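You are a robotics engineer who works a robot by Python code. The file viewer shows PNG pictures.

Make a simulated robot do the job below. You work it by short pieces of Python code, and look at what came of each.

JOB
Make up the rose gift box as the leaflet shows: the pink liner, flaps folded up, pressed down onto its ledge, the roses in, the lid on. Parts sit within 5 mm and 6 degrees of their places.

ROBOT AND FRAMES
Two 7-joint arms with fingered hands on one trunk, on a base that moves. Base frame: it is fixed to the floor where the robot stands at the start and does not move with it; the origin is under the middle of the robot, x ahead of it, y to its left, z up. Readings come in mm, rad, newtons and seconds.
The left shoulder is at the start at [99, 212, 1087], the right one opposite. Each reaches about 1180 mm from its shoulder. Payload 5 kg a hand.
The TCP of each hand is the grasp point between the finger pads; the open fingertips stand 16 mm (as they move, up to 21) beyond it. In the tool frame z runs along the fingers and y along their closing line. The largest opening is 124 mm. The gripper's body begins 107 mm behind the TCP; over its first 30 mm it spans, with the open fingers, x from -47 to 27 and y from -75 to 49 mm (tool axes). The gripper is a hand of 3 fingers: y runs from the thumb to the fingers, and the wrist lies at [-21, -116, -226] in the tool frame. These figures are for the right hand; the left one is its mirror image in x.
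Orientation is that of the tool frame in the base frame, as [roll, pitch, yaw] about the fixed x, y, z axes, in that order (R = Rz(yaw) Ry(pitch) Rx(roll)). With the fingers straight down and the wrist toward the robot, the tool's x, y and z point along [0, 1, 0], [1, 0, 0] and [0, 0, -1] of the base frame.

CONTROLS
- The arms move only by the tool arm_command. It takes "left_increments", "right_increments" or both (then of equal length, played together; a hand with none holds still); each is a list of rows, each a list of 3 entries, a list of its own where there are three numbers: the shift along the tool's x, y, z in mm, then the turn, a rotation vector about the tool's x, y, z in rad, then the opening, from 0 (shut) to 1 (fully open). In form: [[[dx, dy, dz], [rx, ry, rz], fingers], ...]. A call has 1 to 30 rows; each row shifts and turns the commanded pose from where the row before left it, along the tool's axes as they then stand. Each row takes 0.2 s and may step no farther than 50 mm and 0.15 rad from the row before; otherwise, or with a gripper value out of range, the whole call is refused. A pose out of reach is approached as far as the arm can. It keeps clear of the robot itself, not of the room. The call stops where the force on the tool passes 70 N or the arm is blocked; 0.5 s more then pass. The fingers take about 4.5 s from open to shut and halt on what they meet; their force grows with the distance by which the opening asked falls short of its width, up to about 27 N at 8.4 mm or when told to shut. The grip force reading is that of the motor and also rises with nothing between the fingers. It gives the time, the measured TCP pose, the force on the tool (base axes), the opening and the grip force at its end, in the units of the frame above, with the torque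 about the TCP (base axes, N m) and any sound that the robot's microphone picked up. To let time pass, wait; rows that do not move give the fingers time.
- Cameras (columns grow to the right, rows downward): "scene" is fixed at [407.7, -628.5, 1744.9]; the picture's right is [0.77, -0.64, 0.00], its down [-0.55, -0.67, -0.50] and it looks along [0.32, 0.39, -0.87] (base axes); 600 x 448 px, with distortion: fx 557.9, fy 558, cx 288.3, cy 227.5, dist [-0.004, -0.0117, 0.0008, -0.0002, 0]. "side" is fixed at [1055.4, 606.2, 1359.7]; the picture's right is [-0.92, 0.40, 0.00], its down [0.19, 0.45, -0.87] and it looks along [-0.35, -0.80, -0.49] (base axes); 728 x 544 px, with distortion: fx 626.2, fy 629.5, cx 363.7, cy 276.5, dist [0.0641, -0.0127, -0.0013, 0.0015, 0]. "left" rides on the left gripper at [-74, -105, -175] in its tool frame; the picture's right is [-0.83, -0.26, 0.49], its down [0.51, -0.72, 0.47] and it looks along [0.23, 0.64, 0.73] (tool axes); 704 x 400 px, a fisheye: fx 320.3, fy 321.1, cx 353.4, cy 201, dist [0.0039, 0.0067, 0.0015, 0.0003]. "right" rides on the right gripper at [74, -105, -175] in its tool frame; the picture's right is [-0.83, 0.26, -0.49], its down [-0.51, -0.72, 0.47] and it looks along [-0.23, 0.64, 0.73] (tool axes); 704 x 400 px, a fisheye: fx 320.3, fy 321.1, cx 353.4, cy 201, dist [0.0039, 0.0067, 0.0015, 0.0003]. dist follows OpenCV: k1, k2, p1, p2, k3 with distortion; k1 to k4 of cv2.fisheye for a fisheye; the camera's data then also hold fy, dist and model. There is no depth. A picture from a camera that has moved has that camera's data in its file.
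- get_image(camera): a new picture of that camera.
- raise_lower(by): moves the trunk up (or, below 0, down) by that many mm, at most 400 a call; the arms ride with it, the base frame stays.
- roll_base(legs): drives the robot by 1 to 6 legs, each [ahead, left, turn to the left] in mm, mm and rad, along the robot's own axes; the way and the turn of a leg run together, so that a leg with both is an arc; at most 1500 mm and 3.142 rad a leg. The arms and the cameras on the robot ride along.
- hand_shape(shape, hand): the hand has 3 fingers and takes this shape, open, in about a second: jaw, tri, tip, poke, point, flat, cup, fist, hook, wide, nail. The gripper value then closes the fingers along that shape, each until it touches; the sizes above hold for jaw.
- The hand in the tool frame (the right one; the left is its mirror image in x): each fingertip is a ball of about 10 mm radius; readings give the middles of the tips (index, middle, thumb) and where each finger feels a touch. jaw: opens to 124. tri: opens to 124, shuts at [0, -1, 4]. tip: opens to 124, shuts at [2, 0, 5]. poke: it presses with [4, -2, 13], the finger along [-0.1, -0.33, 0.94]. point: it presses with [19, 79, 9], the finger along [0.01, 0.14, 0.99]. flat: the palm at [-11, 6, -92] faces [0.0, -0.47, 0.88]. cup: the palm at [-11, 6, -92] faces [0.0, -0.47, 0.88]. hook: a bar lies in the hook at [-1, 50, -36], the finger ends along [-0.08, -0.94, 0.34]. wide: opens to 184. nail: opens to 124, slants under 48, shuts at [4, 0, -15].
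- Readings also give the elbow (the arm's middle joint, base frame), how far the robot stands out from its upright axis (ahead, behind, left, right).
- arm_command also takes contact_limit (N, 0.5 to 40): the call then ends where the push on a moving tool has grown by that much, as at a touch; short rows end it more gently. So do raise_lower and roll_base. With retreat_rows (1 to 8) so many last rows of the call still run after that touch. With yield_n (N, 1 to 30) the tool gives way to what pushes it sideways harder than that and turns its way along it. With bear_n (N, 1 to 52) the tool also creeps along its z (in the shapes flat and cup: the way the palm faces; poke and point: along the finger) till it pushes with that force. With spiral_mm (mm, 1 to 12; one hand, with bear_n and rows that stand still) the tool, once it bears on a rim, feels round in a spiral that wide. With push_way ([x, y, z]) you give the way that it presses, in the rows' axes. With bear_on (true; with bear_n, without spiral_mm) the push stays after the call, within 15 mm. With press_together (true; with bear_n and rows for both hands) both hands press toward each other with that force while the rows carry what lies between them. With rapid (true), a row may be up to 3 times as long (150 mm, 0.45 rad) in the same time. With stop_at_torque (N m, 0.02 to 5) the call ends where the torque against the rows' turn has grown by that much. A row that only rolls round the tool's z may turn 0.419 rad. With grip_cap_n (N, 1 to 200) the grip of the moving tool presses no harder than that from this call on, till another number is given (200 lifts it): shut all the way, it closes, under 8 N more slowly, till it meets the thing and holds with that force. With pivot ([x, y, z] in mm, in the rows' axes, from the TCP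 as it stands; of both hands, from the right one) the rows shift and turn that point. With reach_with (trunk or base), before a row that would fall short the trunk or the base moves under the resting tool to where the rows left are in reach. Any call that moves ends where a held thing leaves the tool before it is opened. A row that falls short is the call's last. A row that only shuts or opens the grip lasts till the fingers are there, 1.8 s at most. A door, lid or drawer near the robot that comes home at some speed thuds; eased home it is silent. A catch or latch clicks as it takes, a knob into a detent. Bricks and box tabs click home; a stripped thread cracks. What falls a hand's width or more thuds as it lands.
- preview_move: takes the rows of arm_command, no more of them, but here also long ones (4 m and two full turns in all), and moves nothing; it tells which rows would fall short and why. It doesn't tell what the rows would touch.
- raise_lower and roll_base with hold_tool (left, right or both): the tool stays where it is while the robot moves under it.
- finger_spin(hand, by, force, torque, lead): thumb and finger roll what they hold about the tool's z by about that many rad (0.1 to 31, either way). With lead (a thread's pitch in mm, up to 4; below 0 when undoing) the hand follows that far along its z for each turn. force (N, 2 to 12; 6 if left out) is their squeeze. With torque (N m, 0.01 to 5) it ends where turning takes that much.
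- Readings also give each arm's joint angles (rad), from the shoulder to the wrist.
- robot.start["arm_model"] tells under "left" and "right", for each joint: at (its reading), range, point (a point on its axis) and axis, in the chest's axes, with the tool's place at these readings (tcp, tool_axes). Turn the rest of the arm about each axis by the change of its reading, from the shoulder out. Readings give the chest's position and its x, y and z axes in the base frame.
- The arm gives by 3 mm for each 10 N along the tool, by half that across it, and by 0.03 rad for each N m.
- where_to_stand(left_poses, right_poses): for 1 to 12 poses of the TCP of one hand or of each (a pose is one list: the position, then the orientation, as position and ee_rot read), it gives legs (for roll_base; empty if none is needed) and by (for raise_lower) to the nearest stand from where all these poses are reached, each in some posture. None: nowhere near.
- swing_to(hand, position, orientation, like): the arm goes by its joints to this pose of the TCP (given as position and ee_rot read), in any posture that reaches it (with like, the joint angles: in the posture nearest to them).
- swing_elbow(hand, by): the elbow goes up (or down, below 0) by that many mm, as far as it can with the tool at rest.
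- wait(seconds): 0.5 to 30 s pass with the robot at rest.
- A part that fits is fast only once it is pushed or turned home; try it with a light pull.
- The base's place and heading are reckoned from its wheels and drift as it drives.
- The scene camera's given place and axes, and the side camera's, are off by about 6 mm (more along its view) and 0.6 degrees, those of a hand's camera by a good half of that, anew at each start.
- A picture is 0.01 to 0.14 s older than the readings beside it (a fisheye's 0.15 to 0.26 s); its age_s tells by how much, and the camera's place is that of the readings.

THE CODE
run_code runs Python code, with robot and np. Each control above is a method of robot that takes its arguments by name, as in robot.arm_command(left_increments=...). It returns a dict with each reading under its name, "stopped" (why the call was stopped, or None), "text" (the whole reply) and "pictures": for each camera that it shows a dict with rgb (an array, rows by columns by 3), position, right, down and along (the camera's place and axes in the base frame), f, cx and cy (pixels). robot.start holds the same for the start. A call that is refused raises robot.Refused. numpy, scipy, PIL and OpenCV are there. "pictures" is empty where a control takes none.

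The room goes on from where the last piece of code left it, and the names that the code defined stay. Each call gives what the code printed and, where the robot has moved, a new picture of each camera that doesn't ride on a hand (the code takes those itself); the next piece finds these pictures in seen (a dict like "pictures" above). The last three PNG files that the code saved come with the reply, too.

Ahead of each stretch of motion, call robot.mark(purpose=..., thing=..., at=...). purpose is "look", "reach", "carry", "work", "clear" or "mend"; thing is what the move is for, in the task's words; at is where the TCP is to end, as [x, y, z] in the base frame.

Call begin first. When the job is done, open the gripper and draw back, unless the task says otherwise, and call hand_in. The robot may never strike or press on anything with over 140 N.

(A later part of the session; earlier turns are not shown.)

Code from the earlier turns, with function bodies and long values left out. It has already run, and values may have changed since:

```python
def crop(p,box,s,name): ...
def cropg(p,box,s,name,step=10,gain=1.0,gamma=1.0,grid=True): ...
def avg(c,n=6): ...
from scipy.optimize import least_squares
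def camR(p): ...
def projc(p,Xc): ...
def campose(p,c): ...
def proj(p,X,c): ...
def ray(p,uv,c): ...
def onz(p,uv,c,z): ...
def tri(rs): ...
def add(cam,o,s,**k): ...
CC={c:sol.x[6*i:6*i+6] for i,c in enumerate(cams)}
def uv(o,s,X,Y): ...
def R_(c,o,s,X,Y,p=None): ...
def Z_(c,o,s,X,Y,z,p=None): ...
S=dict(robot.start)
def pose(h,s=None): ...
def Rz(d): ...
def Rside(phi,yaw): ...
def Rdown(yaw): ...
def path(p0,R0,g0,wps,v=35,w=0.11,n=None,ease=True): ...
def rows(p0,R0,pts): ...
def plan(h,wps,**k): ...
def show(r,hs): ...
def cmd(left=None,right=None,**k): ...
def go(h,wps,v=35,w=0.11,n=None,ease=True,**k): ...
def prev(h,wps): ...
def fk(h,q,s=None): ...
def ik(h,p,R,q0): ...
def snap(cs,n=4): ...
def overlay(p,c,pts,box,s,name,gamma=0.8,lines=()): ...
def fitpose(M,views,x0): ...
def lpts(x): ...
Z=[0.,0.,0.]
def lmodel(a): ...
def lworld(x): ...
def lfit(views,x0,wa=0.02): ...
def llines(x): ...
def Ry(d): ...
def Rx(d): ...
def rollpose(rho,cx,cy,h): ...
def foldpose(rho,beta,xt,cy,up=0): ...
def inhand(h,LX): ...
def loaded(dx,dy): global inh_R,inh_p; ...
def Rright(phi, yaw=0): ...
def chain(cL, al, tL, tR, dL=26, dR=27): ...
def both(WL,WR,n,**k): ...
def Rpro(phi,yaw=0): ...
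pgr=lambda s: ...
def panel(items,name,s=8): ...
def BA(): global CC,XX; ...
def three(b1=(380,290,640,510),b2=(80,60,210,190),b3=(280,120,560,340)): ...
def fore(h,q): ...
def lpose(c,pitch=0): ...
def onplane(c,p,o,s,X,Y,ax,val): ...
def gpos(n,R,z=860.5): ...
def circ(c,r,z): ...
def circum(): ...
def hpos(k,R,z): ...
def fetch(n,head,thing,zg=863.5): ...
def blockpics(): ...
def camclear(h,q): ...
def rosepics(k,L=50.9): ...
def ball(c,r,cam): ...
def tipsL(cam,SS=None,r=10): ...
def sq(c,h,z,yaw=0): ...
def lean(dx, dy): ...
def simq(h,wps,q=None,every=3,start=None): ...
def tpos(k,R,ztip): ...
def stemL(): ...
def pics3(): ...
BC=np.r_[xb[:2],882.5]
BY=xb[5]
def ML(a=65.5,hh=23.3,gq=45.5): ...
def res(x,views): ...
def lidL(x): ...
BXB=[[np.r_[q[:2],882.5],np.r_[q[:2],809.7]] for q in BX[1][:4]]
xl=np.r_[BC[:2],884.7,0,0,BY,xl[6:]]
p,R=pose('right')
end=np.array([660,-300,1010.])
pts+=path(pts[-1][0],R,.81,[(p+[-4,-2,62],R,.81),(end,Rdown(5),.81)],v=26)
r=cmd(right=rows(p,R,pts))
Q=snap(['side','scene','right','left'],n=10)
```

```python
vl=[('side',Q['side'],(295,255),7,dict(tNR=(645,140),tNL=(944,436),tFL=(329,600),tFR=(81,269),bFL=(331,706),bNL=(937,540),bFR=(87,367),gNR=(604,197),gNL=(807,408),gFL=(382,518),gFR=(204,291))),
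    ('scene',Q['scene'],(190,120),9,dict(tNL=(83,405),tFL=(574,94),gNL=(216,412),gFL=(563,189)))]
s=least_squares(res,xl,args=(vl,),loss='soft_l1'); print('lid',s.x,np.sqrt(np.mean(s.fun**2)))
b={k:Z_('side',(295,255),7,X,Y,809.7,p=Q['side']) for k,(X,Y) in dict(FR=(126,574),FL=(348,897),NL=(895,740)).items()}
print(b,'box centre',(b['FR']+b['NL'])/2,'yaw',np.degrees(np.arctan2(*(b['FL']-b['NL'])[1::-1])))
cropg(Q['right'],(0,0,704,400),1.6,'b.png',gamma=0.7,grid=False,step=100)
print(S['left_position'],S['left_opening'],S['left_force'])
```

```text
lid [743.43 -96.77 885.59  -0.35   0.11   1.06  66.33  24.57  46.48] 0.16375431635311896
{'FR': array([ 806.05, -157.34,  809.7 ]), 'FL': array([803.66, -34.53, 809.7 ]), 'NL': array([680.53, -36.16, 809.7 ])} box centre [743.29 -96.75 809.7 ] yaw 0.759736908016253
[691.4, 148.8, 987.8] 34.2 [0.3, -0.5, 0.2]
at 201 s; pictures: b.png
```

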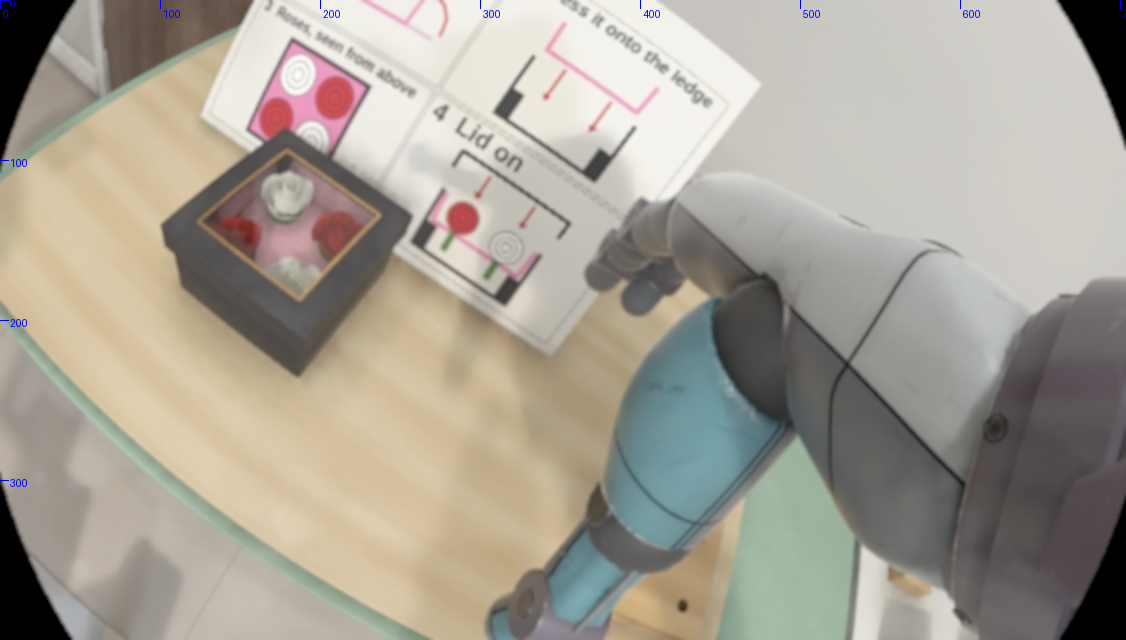

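Request:
hand_in()

```text
Handed in.
```

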